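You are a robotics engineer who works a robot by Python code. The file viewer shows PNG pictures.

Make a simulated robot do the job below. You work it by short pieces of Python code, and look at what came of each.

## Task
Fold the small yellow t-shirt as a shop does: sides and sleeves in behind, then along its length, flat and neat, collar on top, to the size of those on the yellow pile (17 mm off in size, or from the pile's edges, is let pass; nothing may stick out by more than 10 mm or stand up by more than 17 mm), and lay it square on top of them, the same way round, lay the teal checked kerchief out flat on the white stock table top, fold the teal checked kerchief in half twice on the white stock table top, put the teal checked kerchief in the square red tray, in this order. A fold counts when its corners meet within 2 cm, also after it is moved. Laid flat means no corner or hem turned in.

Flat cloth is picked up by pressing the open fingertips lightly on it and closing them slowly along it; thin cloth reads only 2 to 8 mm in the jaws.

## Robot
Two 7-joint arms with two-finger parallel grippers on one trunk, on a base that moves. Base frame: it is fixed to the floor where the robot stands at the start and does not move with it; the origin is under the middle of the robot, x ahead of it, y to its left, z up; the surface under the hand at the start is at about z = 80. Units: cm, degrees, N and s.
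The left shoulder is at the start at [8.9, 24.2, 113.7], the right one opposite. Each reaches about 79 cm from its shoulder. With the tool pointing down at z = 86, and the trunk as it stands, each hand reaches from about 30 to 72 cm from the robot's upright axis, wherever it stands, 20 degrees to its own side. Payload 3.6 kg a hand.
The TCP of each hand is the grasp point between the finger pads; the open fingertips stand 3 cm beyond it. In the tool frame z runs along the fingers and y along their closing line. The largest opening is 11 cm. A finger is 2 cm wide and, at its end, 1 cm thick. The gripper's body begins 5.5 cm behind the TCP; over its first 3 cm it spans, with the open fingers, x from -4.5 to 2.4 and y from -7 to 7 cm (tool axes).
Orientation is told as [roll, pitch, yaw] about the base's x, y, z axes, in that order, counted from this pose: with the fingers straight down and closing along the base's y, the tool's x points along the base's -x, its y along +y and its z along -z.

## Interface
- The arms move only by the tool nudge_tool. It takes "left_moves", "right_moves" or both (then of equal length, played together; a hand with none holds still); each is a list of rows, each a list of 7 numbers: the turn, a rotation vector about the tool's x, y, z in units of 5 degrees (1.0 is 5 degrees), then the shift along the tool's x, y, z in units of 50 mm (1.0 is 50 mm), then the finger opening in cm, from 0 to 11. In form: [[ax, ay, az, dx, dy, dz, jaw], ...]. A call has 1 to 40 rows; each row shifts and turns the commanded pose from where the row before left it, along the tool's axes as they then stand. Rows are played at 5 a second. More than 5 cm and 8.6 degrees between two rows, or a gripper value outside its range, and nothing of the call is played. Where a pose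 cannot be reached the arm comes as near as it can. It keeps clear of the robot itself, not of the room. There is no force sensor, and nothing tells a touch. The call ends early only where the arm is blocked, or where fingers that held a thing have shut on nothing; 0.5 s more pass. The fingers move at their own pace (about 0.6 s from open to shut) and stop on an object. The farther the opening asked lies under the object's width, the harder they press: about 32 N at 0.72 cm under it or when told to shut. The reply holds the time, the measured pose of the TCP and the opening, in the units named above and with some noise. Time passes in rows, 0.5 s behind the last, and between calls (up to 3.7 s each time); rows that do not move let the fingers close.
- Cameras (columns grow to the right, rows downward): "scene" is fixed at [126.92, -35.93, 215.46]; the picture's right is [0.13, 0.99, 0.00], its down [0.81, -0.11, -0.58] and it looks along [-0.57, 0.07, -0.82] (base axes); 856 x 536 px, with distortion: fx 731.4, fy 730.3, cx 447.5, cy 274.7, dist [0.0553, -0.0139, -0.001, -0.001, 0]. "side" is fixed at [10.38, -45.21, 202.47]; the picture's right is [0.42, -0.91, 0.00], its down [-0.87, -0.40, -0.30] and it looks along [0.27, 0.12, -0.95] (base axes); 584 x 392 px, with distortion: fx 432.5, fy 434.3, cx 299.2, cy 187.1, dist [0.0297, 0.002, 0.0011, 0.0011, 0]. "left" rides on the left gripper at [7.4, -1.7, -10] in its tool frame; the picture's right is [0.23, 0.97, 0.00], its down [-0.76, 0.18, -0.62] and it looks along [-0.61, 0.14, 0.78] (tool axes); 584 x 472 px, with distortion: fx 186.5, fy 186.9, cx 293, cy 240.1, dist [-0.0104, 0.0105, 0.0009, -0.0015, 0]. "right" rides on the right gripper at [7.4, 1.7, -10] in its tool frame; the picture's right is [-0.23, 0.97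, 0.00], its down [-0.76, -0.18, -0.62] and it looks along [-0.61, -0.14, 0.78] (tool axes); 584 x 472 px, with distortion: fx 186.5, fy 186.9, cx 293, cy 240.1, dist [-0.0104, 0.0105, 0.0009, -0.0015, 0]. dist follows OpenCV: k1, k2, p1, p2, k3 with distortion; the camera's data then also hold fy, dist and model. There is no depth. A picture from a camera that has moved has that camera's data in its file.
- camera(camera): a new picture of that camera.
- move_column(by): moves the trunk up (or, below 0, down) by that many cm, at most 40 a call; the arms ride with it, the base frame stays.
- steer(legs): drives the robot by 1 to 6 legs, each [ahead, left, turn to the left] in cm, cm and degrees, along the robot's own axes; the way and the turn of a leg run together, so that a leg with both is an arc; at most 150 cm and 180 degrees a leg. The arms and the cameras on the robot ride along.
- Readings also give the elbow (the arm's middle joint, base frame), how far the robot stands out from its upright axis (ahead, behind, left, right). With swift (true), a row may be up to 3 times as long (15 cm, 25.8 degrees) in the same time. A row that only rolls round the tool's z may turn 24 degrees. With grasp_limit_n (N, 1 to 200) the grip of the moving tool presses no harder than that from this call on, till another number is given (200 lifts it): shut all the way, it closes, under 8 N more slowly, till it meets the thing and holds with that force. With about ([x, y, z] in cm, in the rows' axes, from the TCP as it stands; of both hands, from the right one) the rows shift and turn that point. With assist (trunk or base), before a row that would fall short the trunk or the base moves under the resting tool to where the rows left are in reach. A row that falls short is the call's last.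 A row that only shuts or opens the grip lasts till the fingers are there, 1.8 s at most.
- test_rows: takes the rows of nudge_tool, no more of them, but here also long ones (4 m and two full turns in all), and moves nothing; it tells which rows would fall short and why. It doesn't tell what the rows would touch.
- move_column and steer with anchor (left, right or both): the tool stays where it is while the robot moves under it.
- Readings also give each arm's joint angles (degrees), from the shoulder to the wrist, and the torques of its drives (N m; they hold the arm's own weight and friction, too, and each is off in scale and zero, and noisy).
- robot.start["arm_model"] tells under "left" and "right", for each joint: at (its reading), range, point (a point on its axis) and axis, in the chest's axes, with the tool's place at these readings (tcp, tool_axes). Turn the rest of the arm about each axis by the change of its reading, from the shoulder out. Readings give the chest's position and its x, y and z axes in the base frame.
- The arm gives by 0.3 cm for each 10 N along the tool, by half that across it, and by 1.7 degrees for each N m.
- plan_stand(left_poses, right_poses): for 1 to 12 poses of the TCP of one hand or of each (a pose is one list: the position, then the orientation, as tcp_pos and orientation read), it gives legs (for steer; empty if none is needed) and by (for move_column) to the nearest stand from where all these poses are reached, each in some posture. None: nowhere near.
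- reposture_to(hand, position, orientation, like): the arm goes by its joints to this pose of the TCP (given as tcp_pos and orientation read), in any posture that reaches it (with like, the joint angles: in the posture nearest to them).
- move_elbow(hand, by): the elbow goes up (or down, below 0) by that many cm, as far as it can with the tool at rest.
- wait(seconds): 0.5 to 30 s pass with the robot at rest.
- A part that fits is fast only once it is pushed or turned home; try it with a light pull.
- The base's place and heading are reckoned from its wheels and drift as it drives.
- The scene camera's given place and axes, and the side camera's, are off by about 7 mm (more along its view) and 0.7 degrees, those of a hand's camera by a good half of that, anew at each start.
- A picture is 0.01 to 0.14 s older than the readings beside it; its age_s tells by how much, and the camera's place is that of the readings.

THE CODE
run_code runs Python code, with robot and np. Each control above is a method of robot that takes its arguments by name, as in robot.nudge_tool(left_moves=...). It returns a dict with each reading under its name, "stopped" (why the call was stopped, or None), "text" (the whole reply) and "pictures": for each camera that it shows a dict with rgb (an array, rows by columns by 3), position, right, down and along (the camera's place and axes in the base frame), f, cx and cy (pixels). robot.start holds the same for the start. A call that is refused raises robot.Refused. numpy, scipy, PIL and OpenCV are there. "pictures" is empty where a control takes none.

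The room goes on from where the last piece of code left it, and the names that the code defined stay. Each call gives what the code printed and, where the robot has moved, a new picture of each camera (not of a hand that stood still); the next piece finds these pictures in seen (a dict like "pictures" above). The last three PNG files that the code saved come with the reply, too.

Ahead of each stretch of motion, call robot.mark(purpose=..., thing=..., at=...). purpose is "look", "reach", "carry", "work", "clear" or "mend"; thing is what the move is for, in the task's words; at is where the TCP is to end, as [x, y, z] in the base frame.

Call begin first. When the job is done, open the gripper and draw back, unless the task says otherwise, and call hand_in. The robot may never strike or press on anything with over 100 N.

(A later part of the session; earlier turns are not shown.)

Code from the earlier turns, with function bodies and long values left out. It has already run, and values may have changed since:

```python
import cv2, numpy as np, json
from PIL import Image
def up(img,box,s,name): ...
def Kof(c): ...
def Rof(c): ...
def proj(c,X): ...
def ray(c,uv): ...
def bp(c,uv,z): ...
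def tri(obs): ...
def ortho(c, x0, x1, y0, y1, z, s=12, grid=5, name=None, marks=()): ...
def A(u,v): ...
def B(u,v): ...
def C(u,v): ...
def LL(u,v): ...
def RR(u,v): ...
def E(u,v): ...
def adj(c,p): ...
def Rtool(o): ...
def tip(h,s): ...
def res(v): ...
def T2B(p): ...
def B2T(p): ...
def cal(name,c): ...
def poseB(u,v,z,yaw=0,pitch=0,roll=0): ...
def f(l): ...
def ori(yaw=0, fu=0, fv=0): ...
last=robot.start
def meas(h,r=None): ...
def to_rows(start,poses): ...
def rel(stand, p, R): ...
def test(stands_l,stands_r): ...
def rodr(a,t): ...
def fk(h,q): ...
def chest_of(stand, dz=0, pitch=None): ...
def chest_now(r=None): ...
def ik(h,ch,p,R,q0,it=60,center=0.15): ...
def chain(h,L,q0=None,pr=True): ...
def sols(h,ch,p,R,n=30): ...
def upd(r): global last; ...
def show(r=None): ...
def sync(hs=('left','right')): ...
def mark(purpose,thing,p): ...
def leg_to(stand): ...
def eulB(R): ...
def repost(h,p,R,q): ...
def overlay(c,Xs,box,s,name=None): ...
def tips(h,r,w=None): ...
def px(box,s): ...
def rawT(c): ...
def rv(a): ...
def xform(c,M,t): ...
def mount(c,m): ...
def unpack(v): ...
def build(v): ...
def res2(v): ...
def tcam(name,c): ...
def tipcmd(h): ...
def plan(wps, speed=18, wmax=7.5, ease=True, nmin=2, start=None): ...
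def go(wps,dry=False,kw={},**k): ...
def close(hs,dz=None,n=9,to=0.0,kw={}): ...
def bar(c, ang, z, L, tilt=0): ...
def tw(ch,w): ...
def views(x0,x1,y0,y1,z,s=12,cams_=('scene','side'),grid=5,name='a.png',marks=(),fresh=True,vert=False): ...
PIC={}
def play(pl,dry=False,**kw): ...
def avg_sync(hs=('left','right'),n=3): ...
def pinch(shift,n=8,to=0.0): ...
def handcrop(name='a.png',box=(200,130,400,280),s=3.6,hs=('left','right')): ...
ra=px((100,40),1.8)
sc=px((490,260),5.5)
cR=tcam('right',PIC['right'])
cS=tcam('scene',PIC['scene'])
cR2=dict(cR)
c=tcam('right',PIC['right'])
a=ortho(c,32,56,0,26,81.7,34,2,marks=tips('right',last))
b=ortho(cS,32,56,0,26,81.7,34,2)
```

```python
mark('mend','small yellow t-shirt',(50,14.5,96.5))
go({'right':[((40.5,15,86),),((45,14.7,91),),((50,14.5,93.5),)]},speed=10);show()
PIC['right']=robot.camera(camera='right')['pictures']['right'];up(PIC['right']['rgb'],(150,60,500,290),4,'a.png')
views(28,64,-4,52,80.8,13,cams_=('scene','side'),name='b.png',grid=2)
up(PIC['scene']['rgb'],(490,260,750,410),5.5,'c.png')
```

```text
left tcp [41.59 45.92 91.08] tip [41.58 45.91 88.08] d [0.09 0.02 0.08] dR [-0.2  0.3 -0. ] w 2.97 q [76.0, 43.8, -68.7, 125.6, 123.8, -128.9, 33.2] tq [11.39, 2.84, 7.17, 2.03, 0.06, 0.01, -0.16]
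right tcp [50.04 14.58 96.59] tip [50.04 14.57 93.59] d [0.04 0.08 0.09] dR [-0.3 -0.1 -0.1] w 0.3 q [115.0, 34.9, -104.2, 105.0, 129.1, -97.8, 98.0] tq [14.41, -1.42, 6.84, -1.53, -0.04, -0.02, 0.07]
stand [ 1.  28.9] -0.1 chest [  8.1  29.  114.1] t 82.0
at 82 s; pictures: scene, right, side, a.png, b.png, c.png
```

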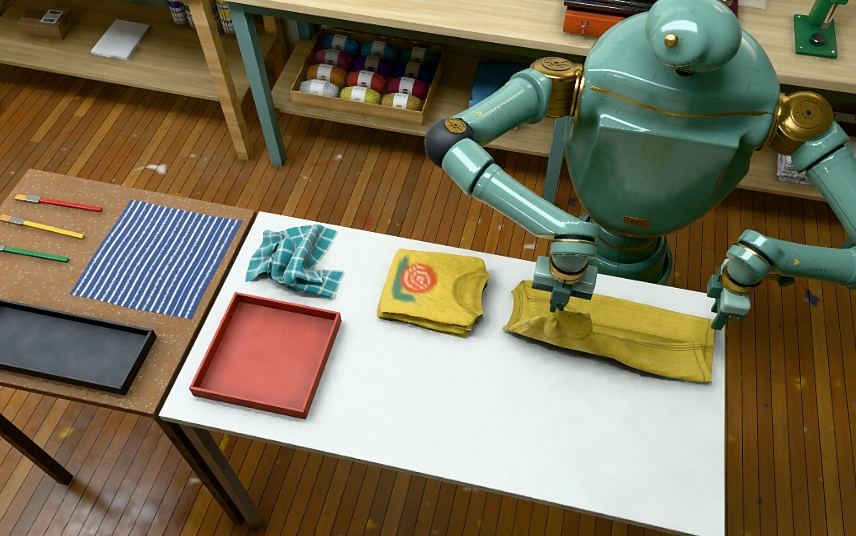

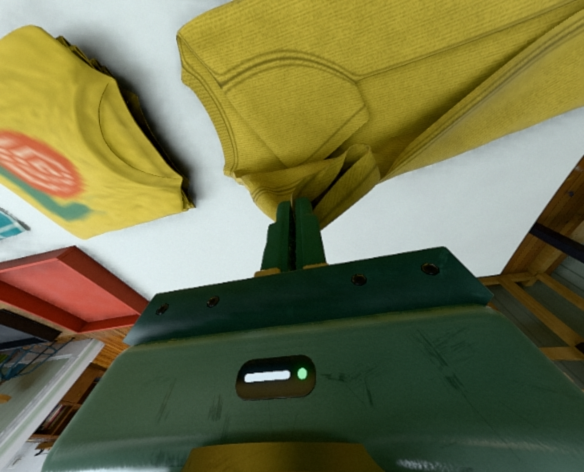

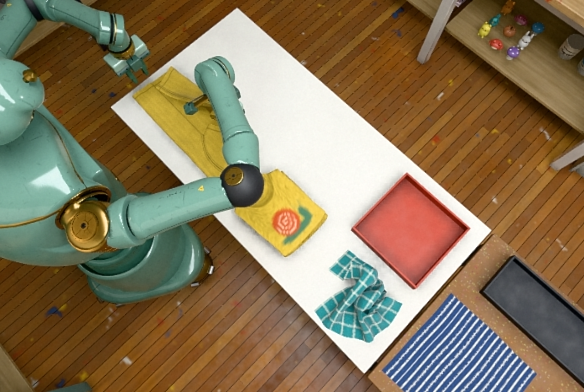

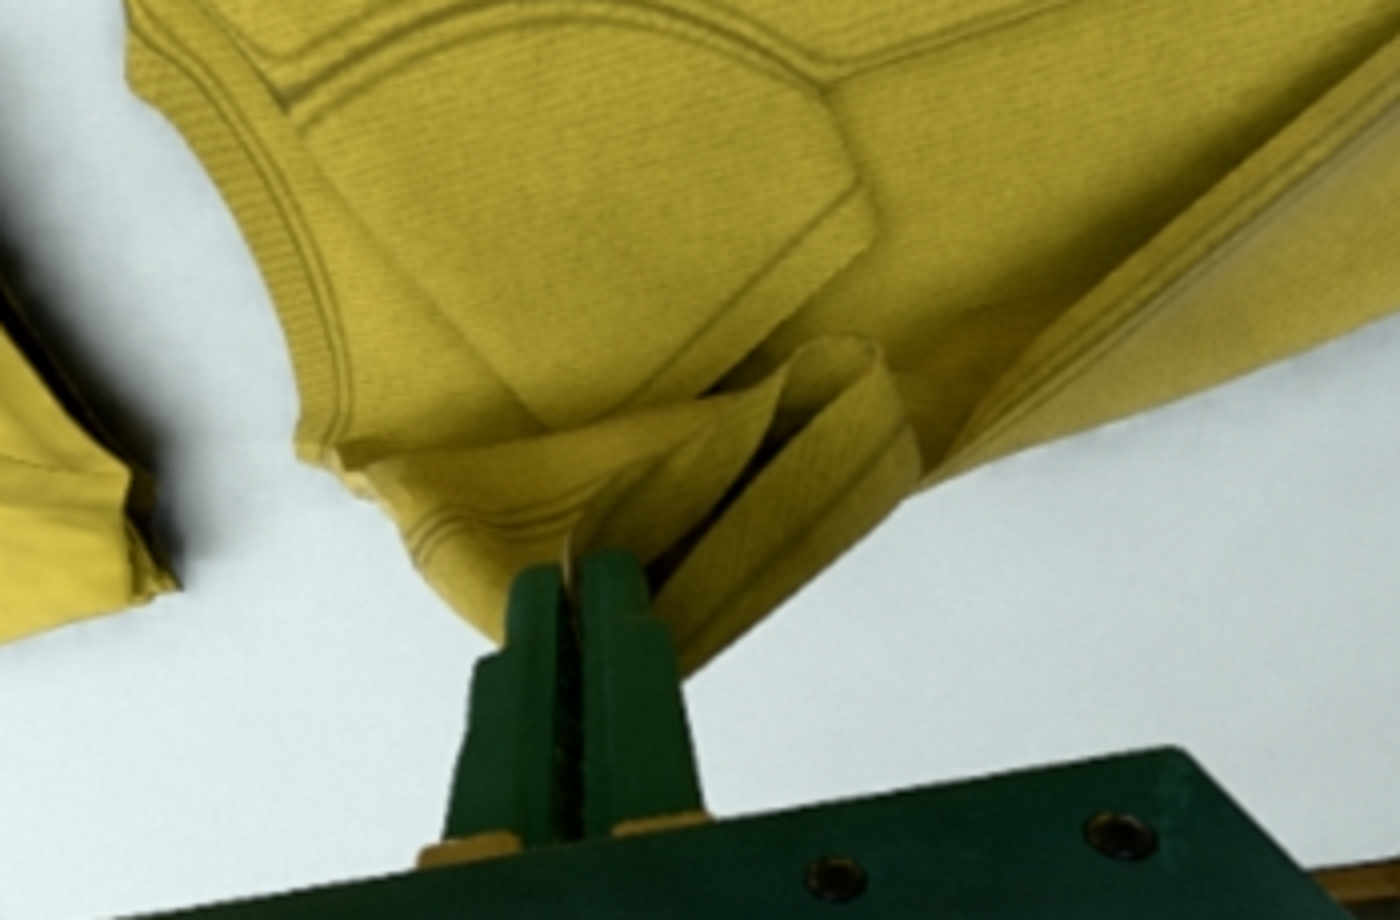

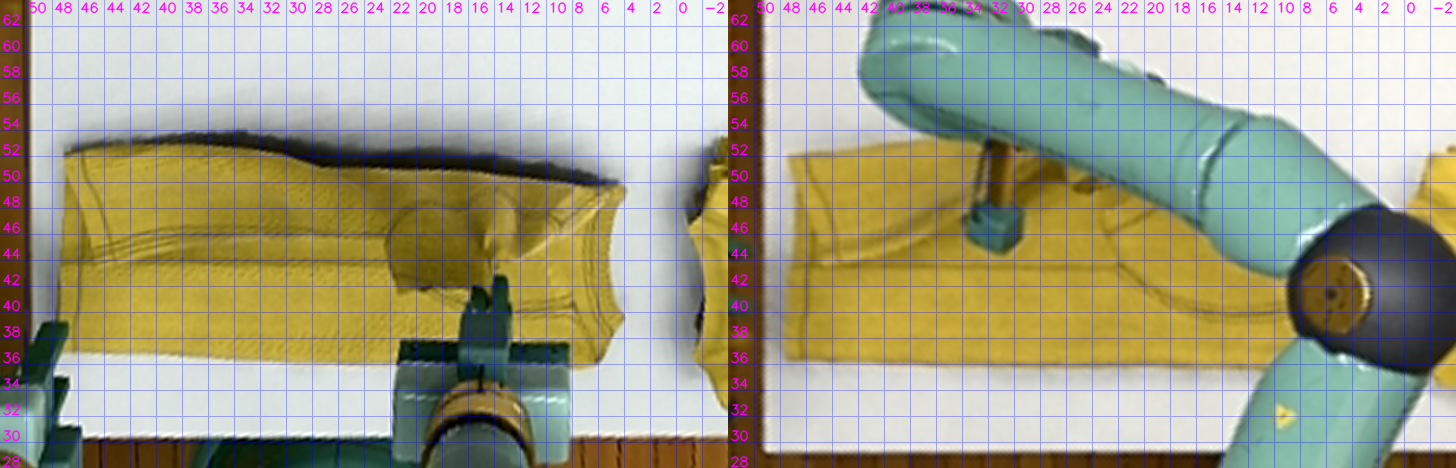

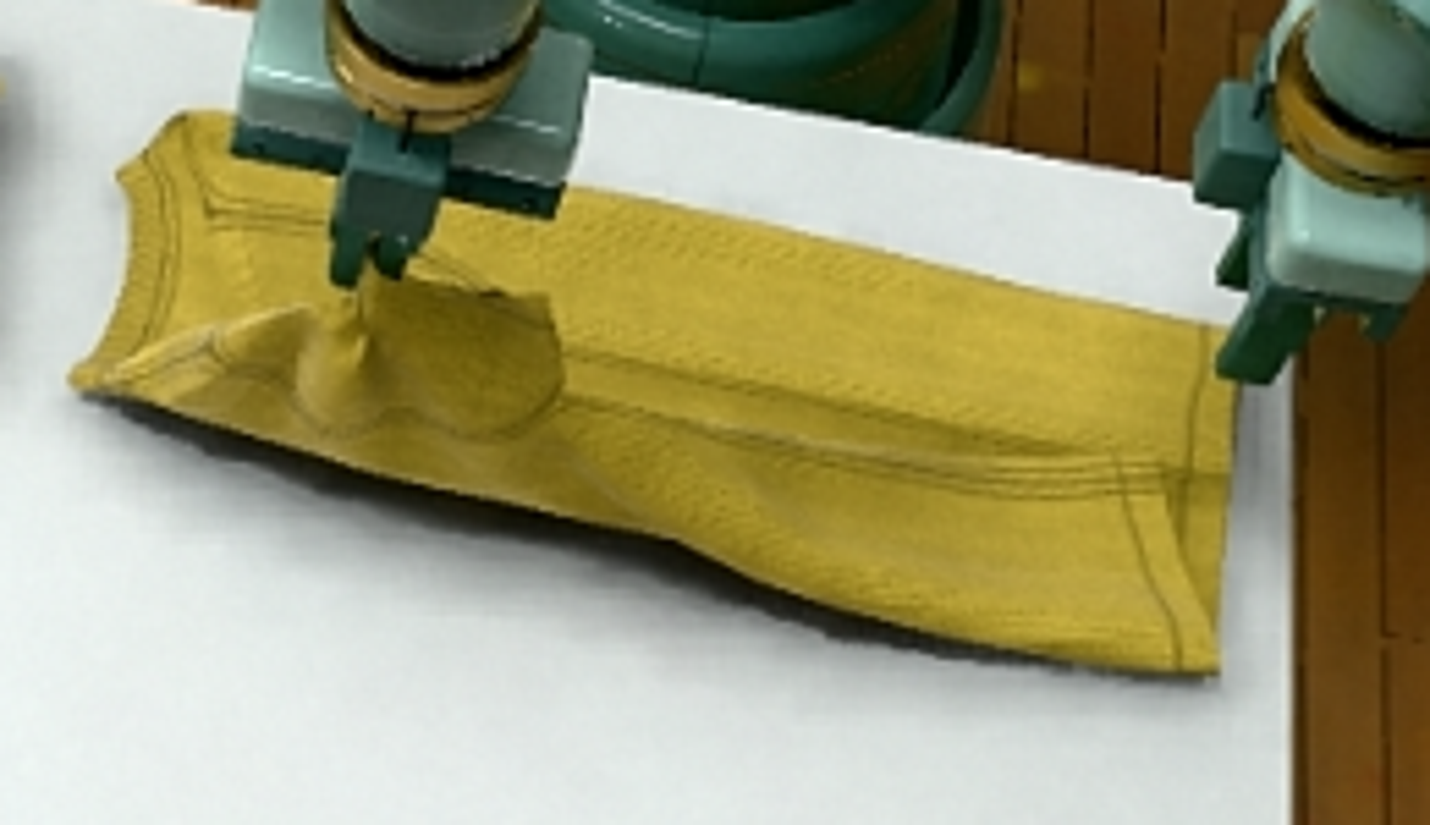

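```python
mark('mend','small yellow t-shirt',(65,15,86.5))
go({'right':[((56,14.7,92.8),),((62,15,88.5),),((65.3,15.2,83.5),)]},speed=10);show()
PIC['right']=robot.camera(camera='right')['pictures']['right'];up(PIC['right']['rgb'],(150,60,500,290),4,'a.png')
views(28,74,-4,52,80.4,13,cams_=('scene','side'),name='b.png',grid=2)
up(PIC['scene']['rgb'],(490,270,750,440),5.5,'c.png')
```

```text
left tcp [41.6  45.91 91.09] tip [41.58 45.9  88.09] d [0.1  0.01 0.09] dR [-0.2  0.3 -0. ] w 2.97 q [76.0, 43.8, -68.7, 125.6, 123.8, -128.9, 33.2] tq [11.36, 3.04, 7.62, 1.87, 0.01, -0.01, -0.06]
right tcp [65.32 15.18 86.53] tip [65.32 15.18 83.53] d [ 0.02 -0.02  0.03] dR [ 0.   0.  -0.1] w 0.3 q [96.6, 13.3, -99.3, 50.2, 121.8, -94.9, 65.7] tq [18.79, -0.85, 5.1, -1.36, -0.11, 0.01, 0.04]
stand [ 1.  28.9] -0.1 chest [  8.1  28.9 114.1] t 84.8
at 85 s; pictures: scene, right, side, a.png, b.png, c.png
```

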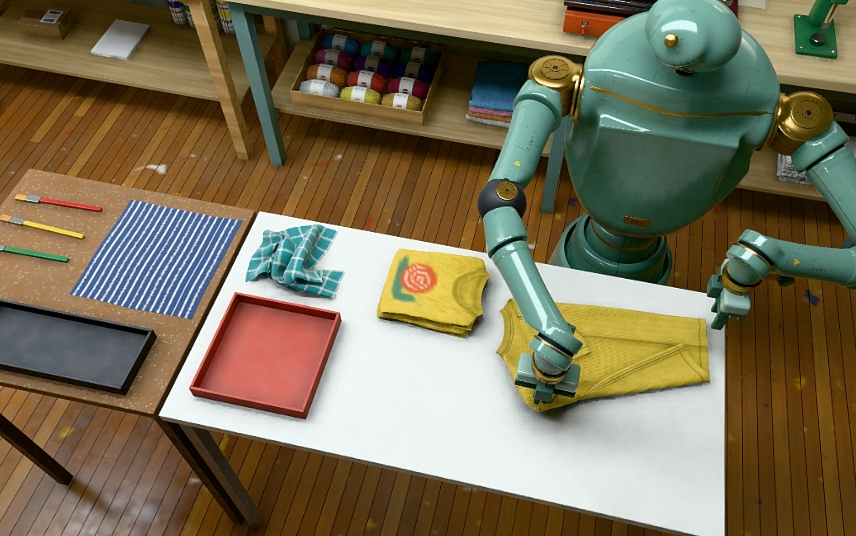

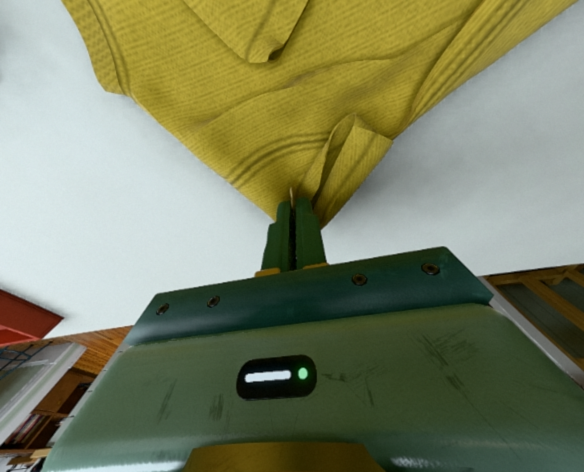

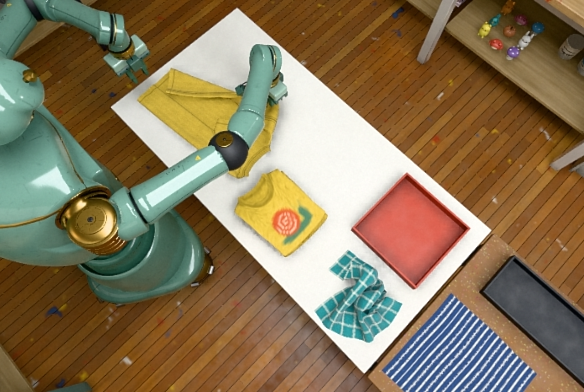

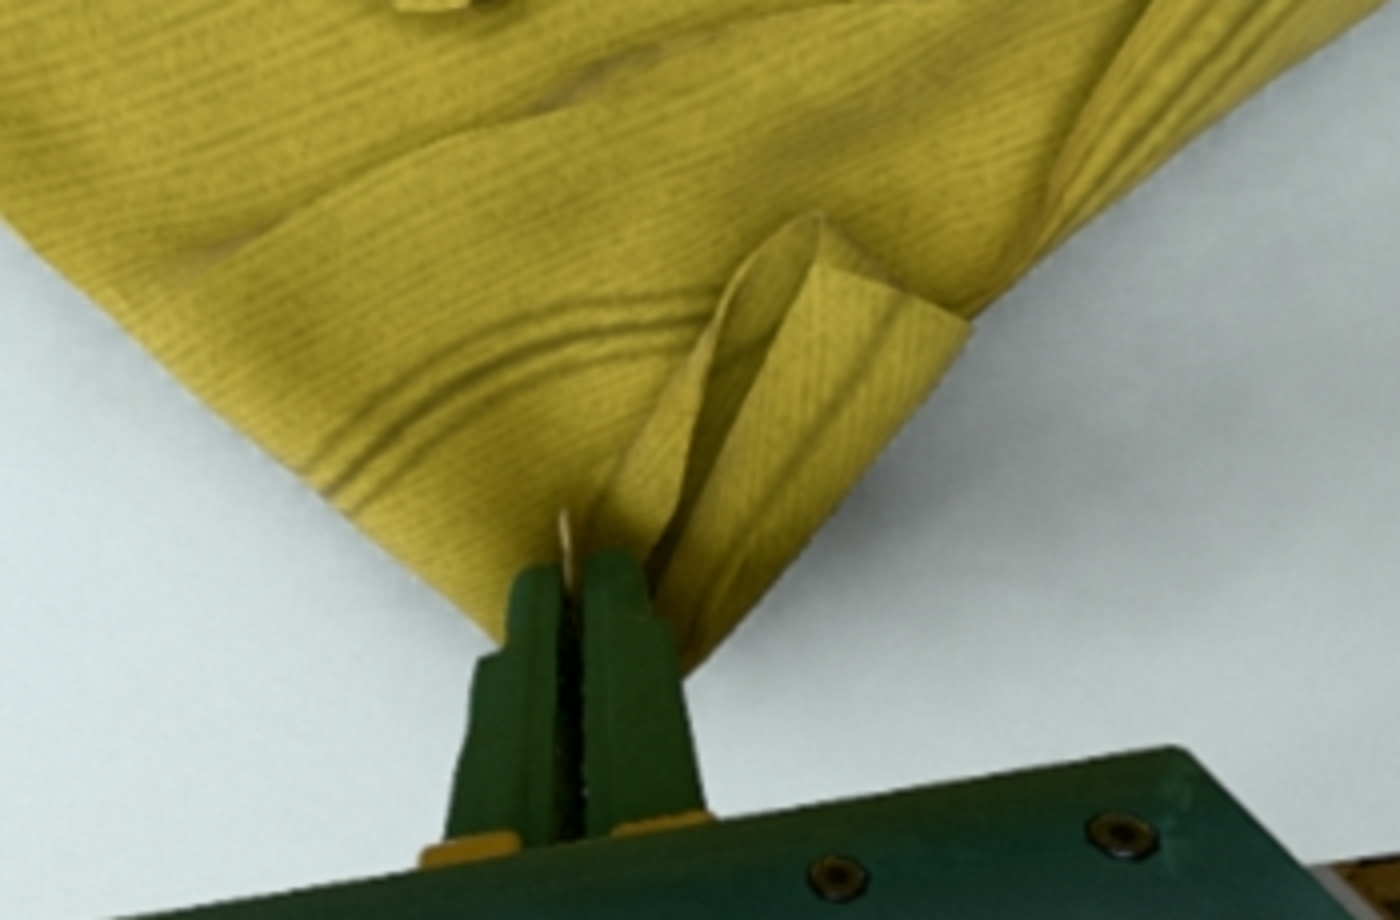

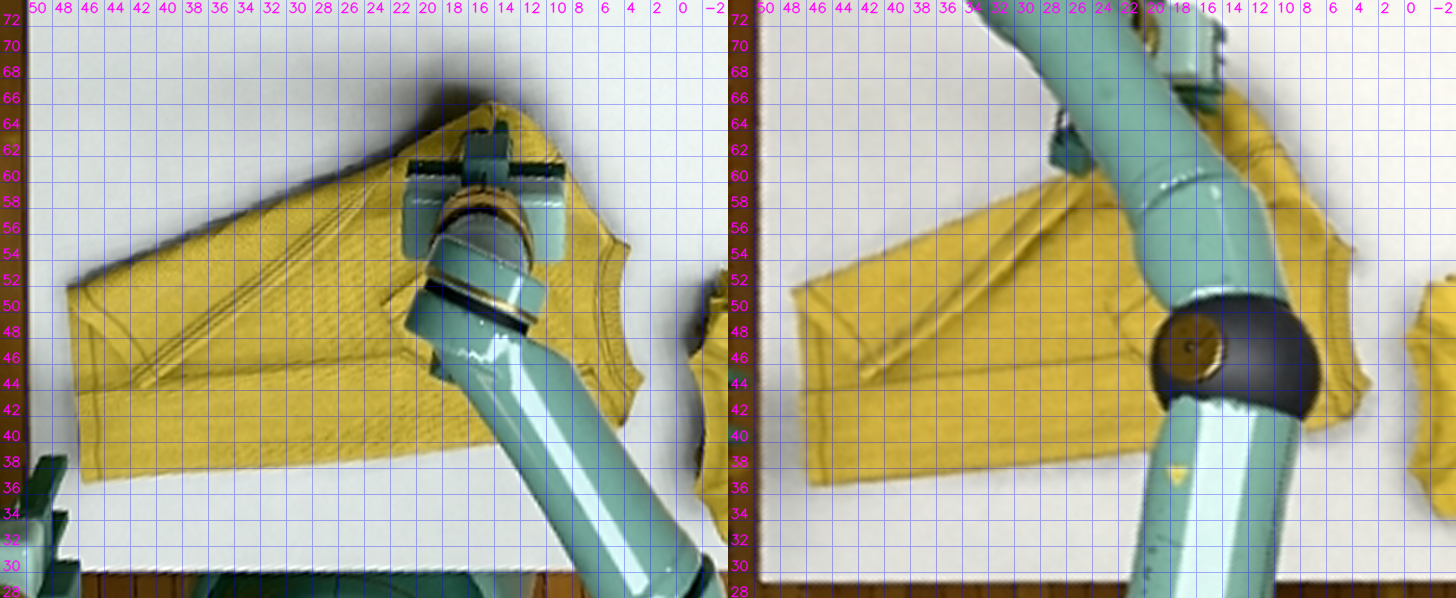

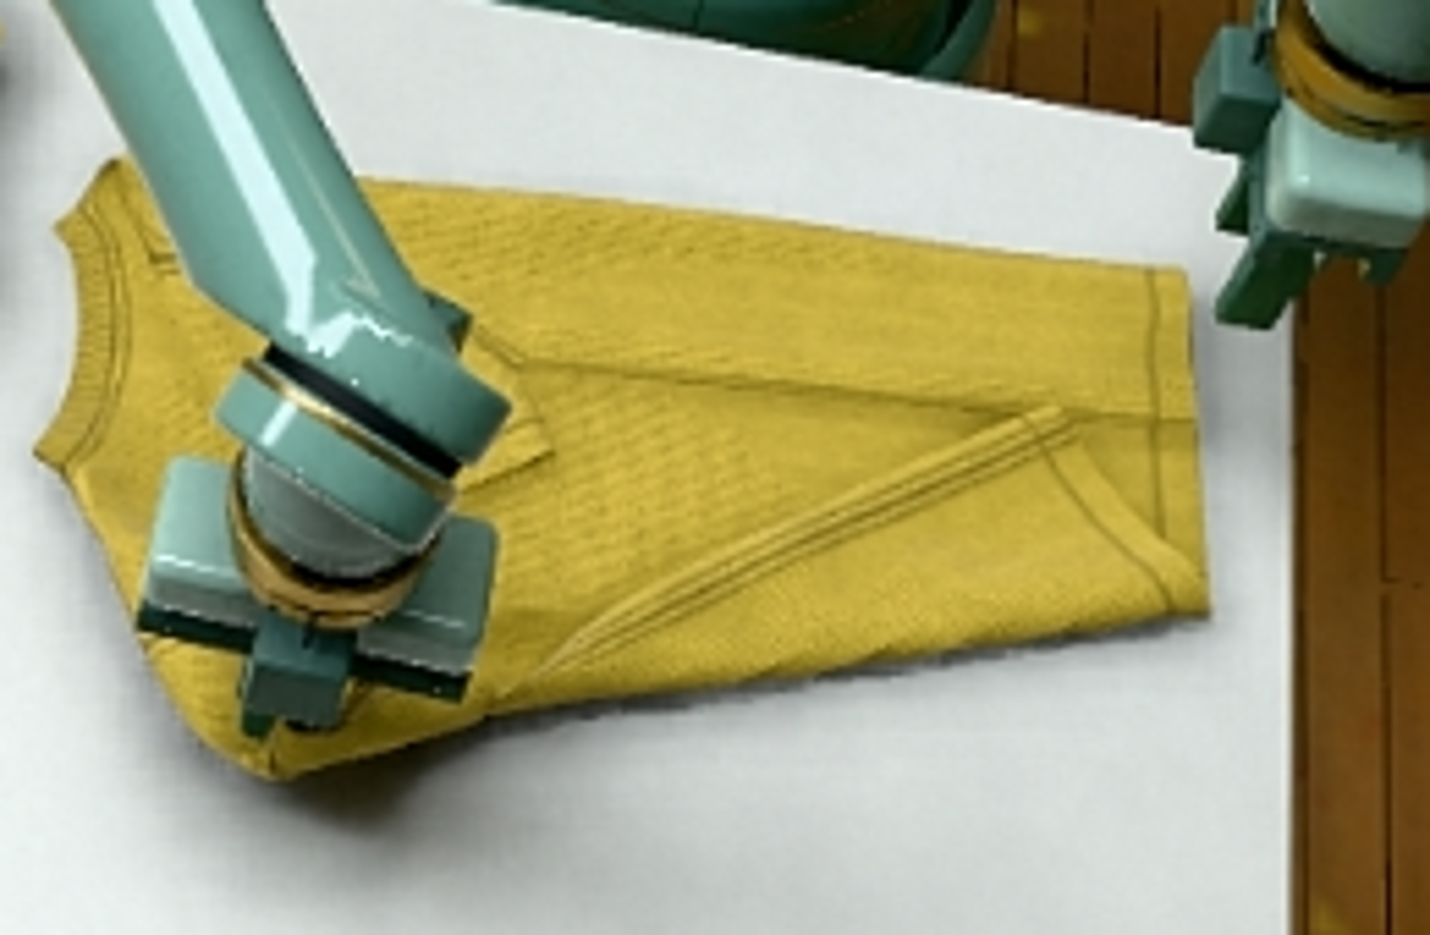

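```python
im=np.mean([robot.camera(camera='right')['pictures']['right']['rgb'].astype(float) for i in range(4)],0)
im=(np.clip(im/255*1.4,0,1)**0.7*255).astype(np.uint8)
up(im,(220,100,410,260),7,'a.png')
im=np.mean([robot.camera(camera='scene')['pictures']['scene']['rgb'].astype(float) for i in range(4)],0)
im=(np.clip(im/255*1.2,0,1)**0.7*255).astype(np.uint8)
up(im,(505,365,595,425),14,'b.png')
```

```text
at 85 s; pictures: a.png, b.png
```

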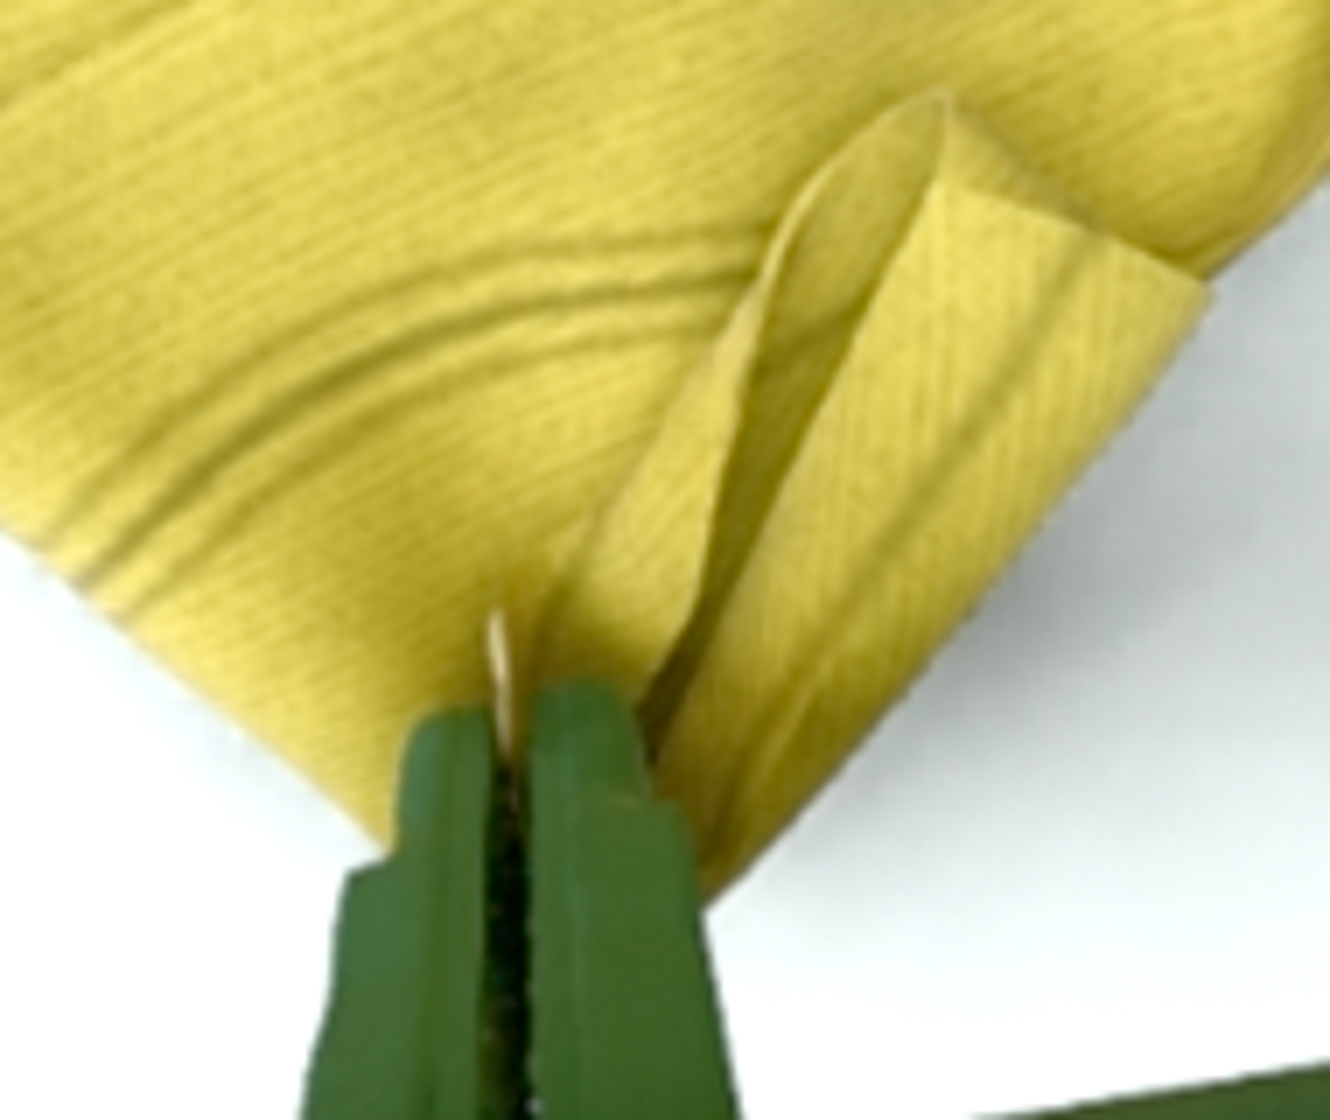

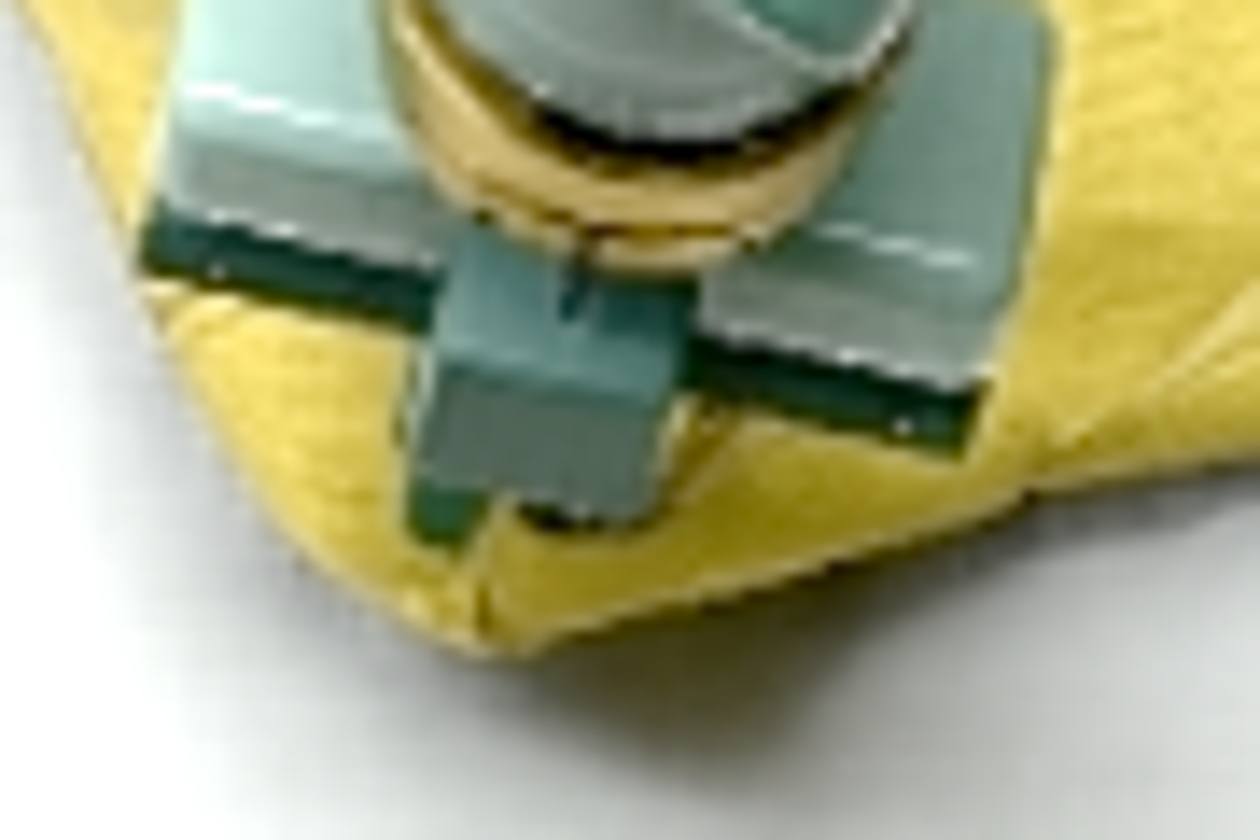

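```python
mark('mend','small yellow t-shirt',(66,13,93))
go({'right':[((65.5,15.0,83.7),None,2.4)]},nmin=2,ease=False)
go({'right':[((67,14.8,85.5),None,2.4),((67,14.5,88),ori(15,4),2.8),((66,13,90),ori(60,8),3.2)],
    'left':[((42.5,45,88),ori(-80)),((44,43,87),ori(-65)),((45.3,41.3,85.5),ori(-50),3.0)]},speed=9);show()
handcrop('a.png',box=(100,40,500,290),s=1.8)
views(28,80,-4,52,80.4,13,cams_=('scene','side'),name='b.png',grid=2)
up(PIC['scene']['rgb'],(490,280,750,450),5.5,'c.png')
```

```text
left tcp [45.46 41.29 88.57] tip [45.45 41.28 85.57] d [ 0.16 -0.01  0.07] dR [-0.3  0.2 -0.1] w 2.97 q [79.3, 34.3, -75.9, 113.3, 115.9, -121.2, 67.1] tq [12.24, 1.26, 7.78, 2.46, 0.07, -0.12, -0.07]
right tcp [65.59 12.96 93.04] tip [66.02 12.95 90.07] d [ 0.   -0.04  0.07] dR [-0.3 -0.3 -0.2] w 3.3 q [98.8, 22.9, -89.6, 66.3, 113.0, -99.7, 14.7] tq [18.37, -0.74, 6.12, -0.82, -0.01, -0.17, 0.09]
stand [ 1.  28.9] -0.1 chest [  8.1  28.9 114.1] t 88.4
at 88 s; pictures: scene, right, left, side, a.png, b.png, c.png
```

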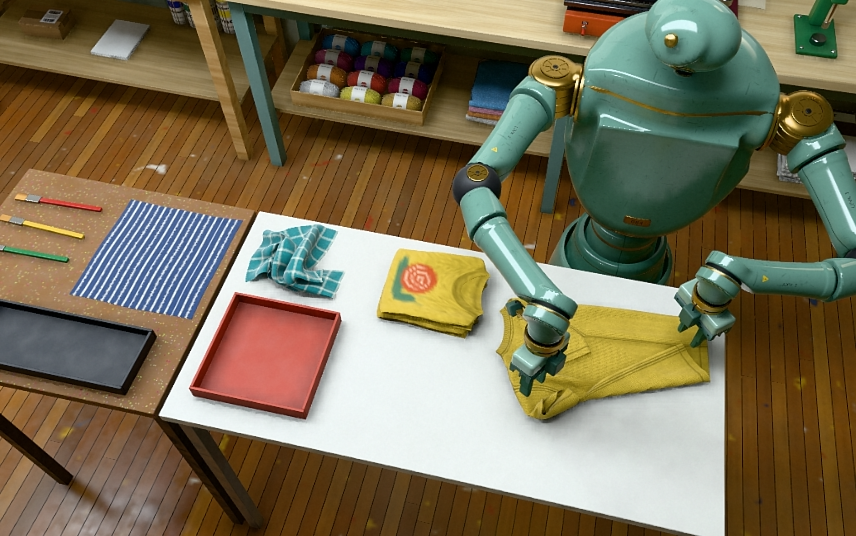

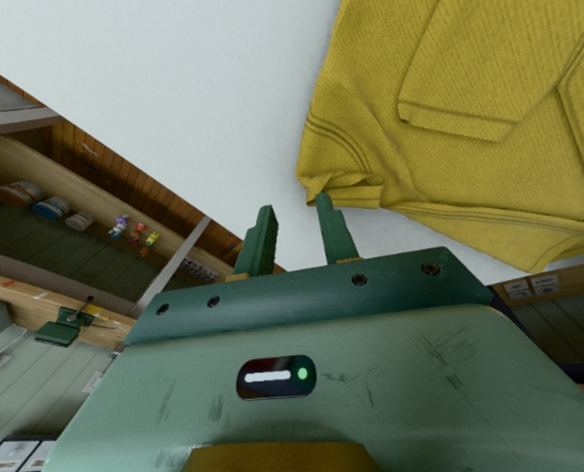

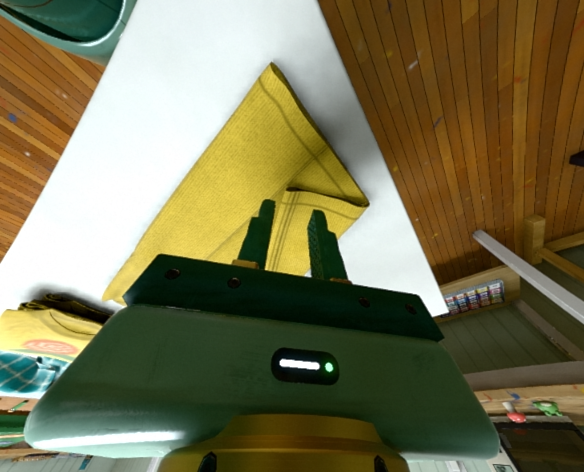

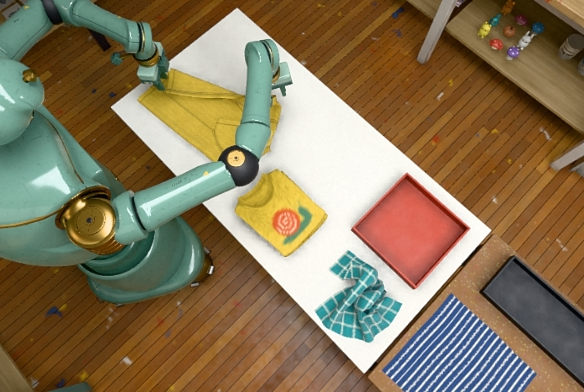

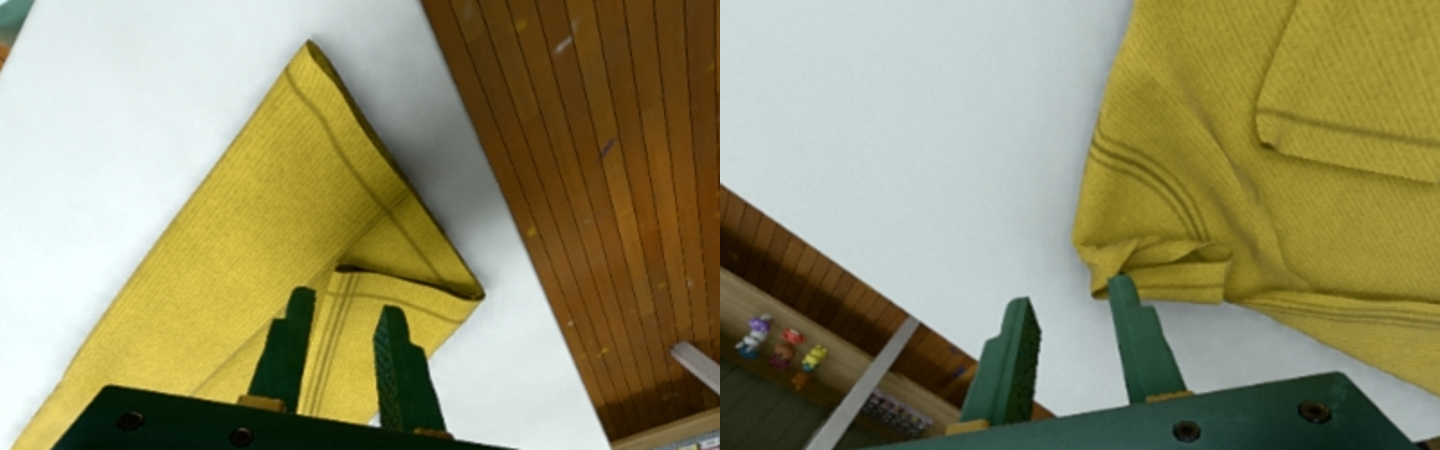

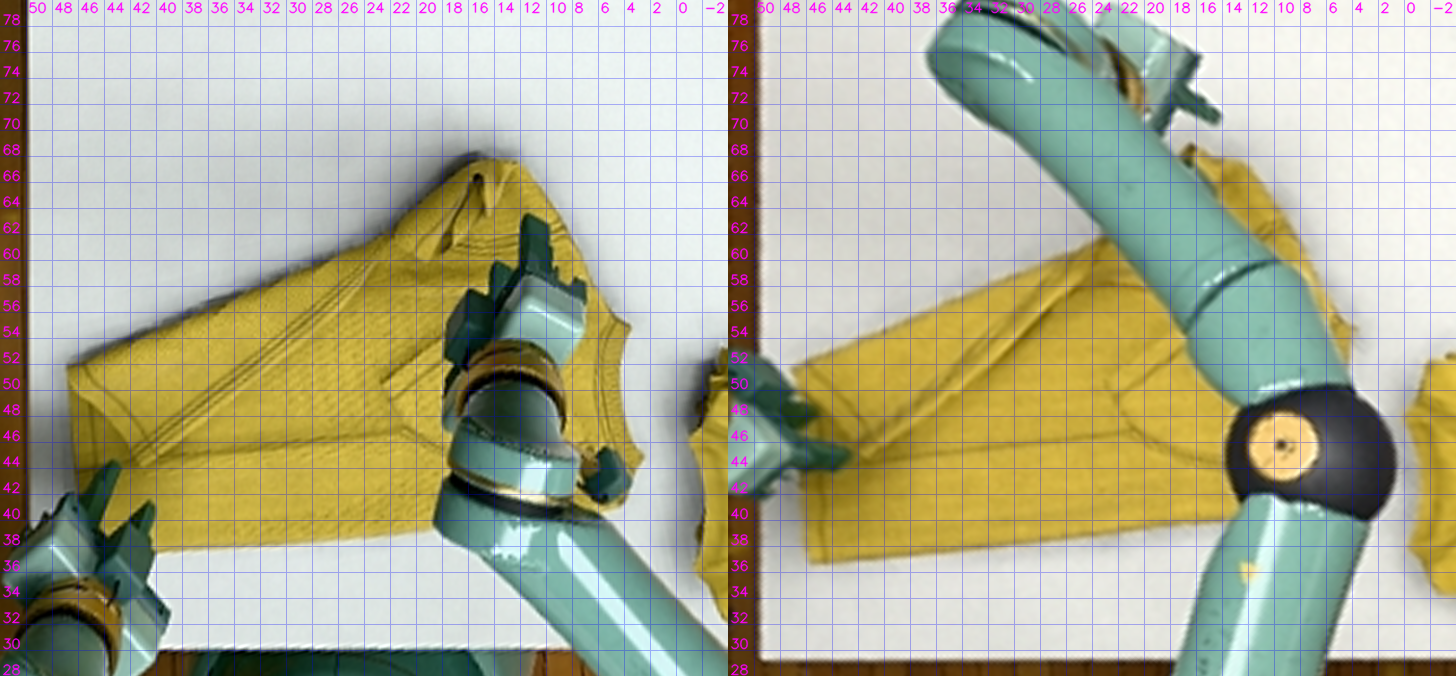

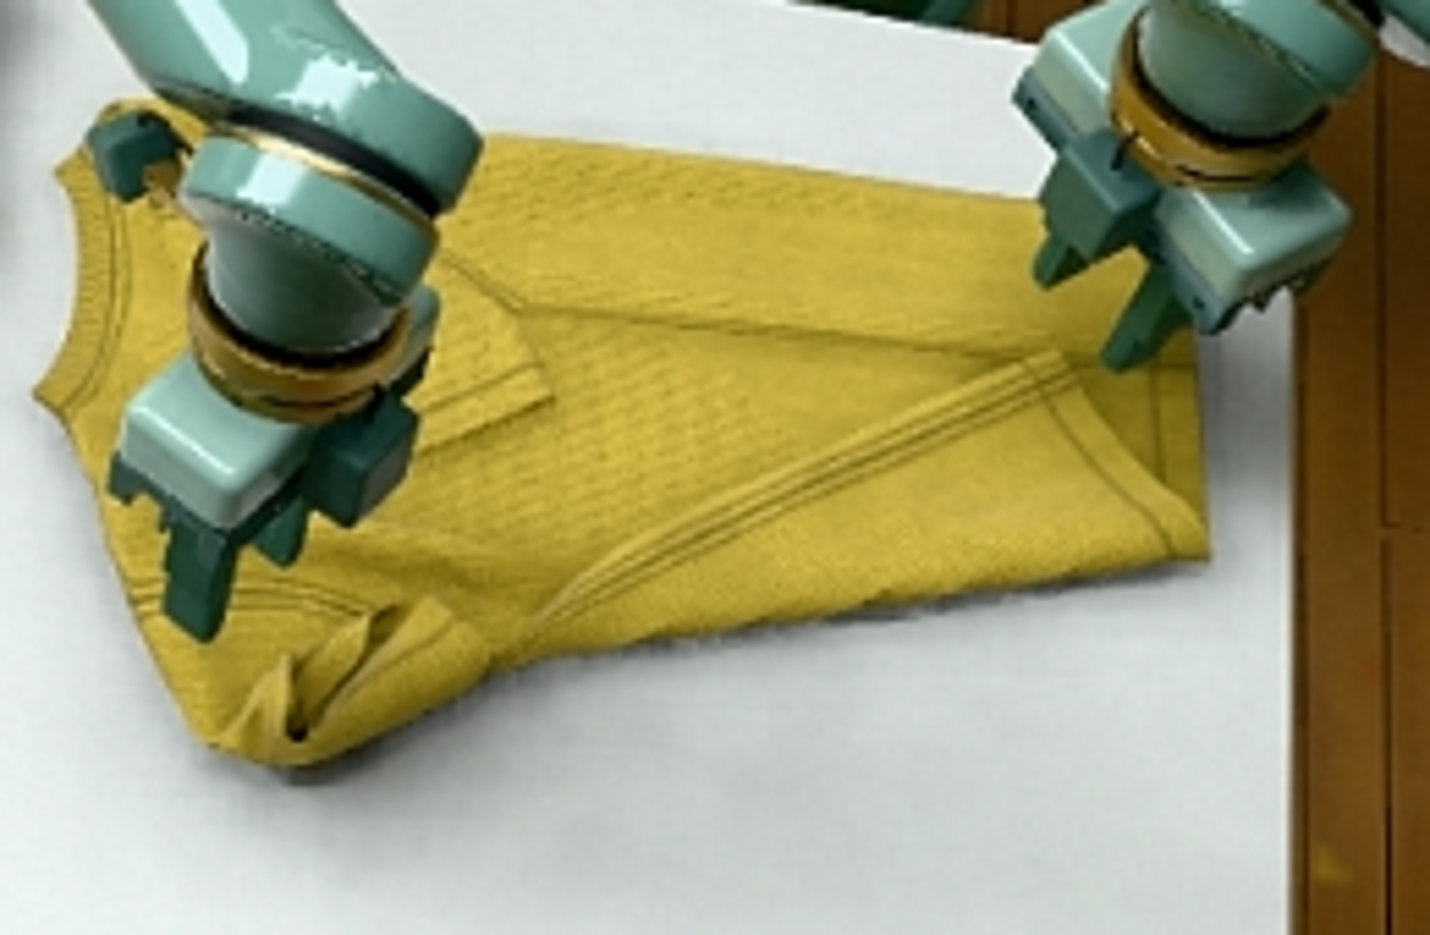

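```python
def avgpic(c,n=3):
    ps=[robot.camera(camera=c)['pictures'][c] for i in range(n)];p=dict(ps[-1])
    p['rgb']=np.mean([q['rgb'].astype(float) for q in ps],0).astype(np.uint8);PIC[c]=p;return tcam(c,p)
def bright(c,g=1.25):
    c=dict(c);c['rgb']=(np.clip(c['rgb']/255*g,0,1)**0.85*255).astype(np.uint8);return c
cR,cL,cS=avgpic('right'),avgpic('left'),avgpic('scene')
a=ortho(bright(cR),50,76,2,30,80.8,26,2);b=ortho(cS,50,76,2,30,80.8,26,2)
Image.fromarray(np.hstack([a,b])).save('a.png')
ortho(cL,34,60,28,52,80.7,34,2,name='b.png',marks=tips('left',last))
up(bright(cR)['rgb'],(270,90,430,230),8,'c.png')
```

```text
at 88 s; pictures: a.png, b.png, c.png
```

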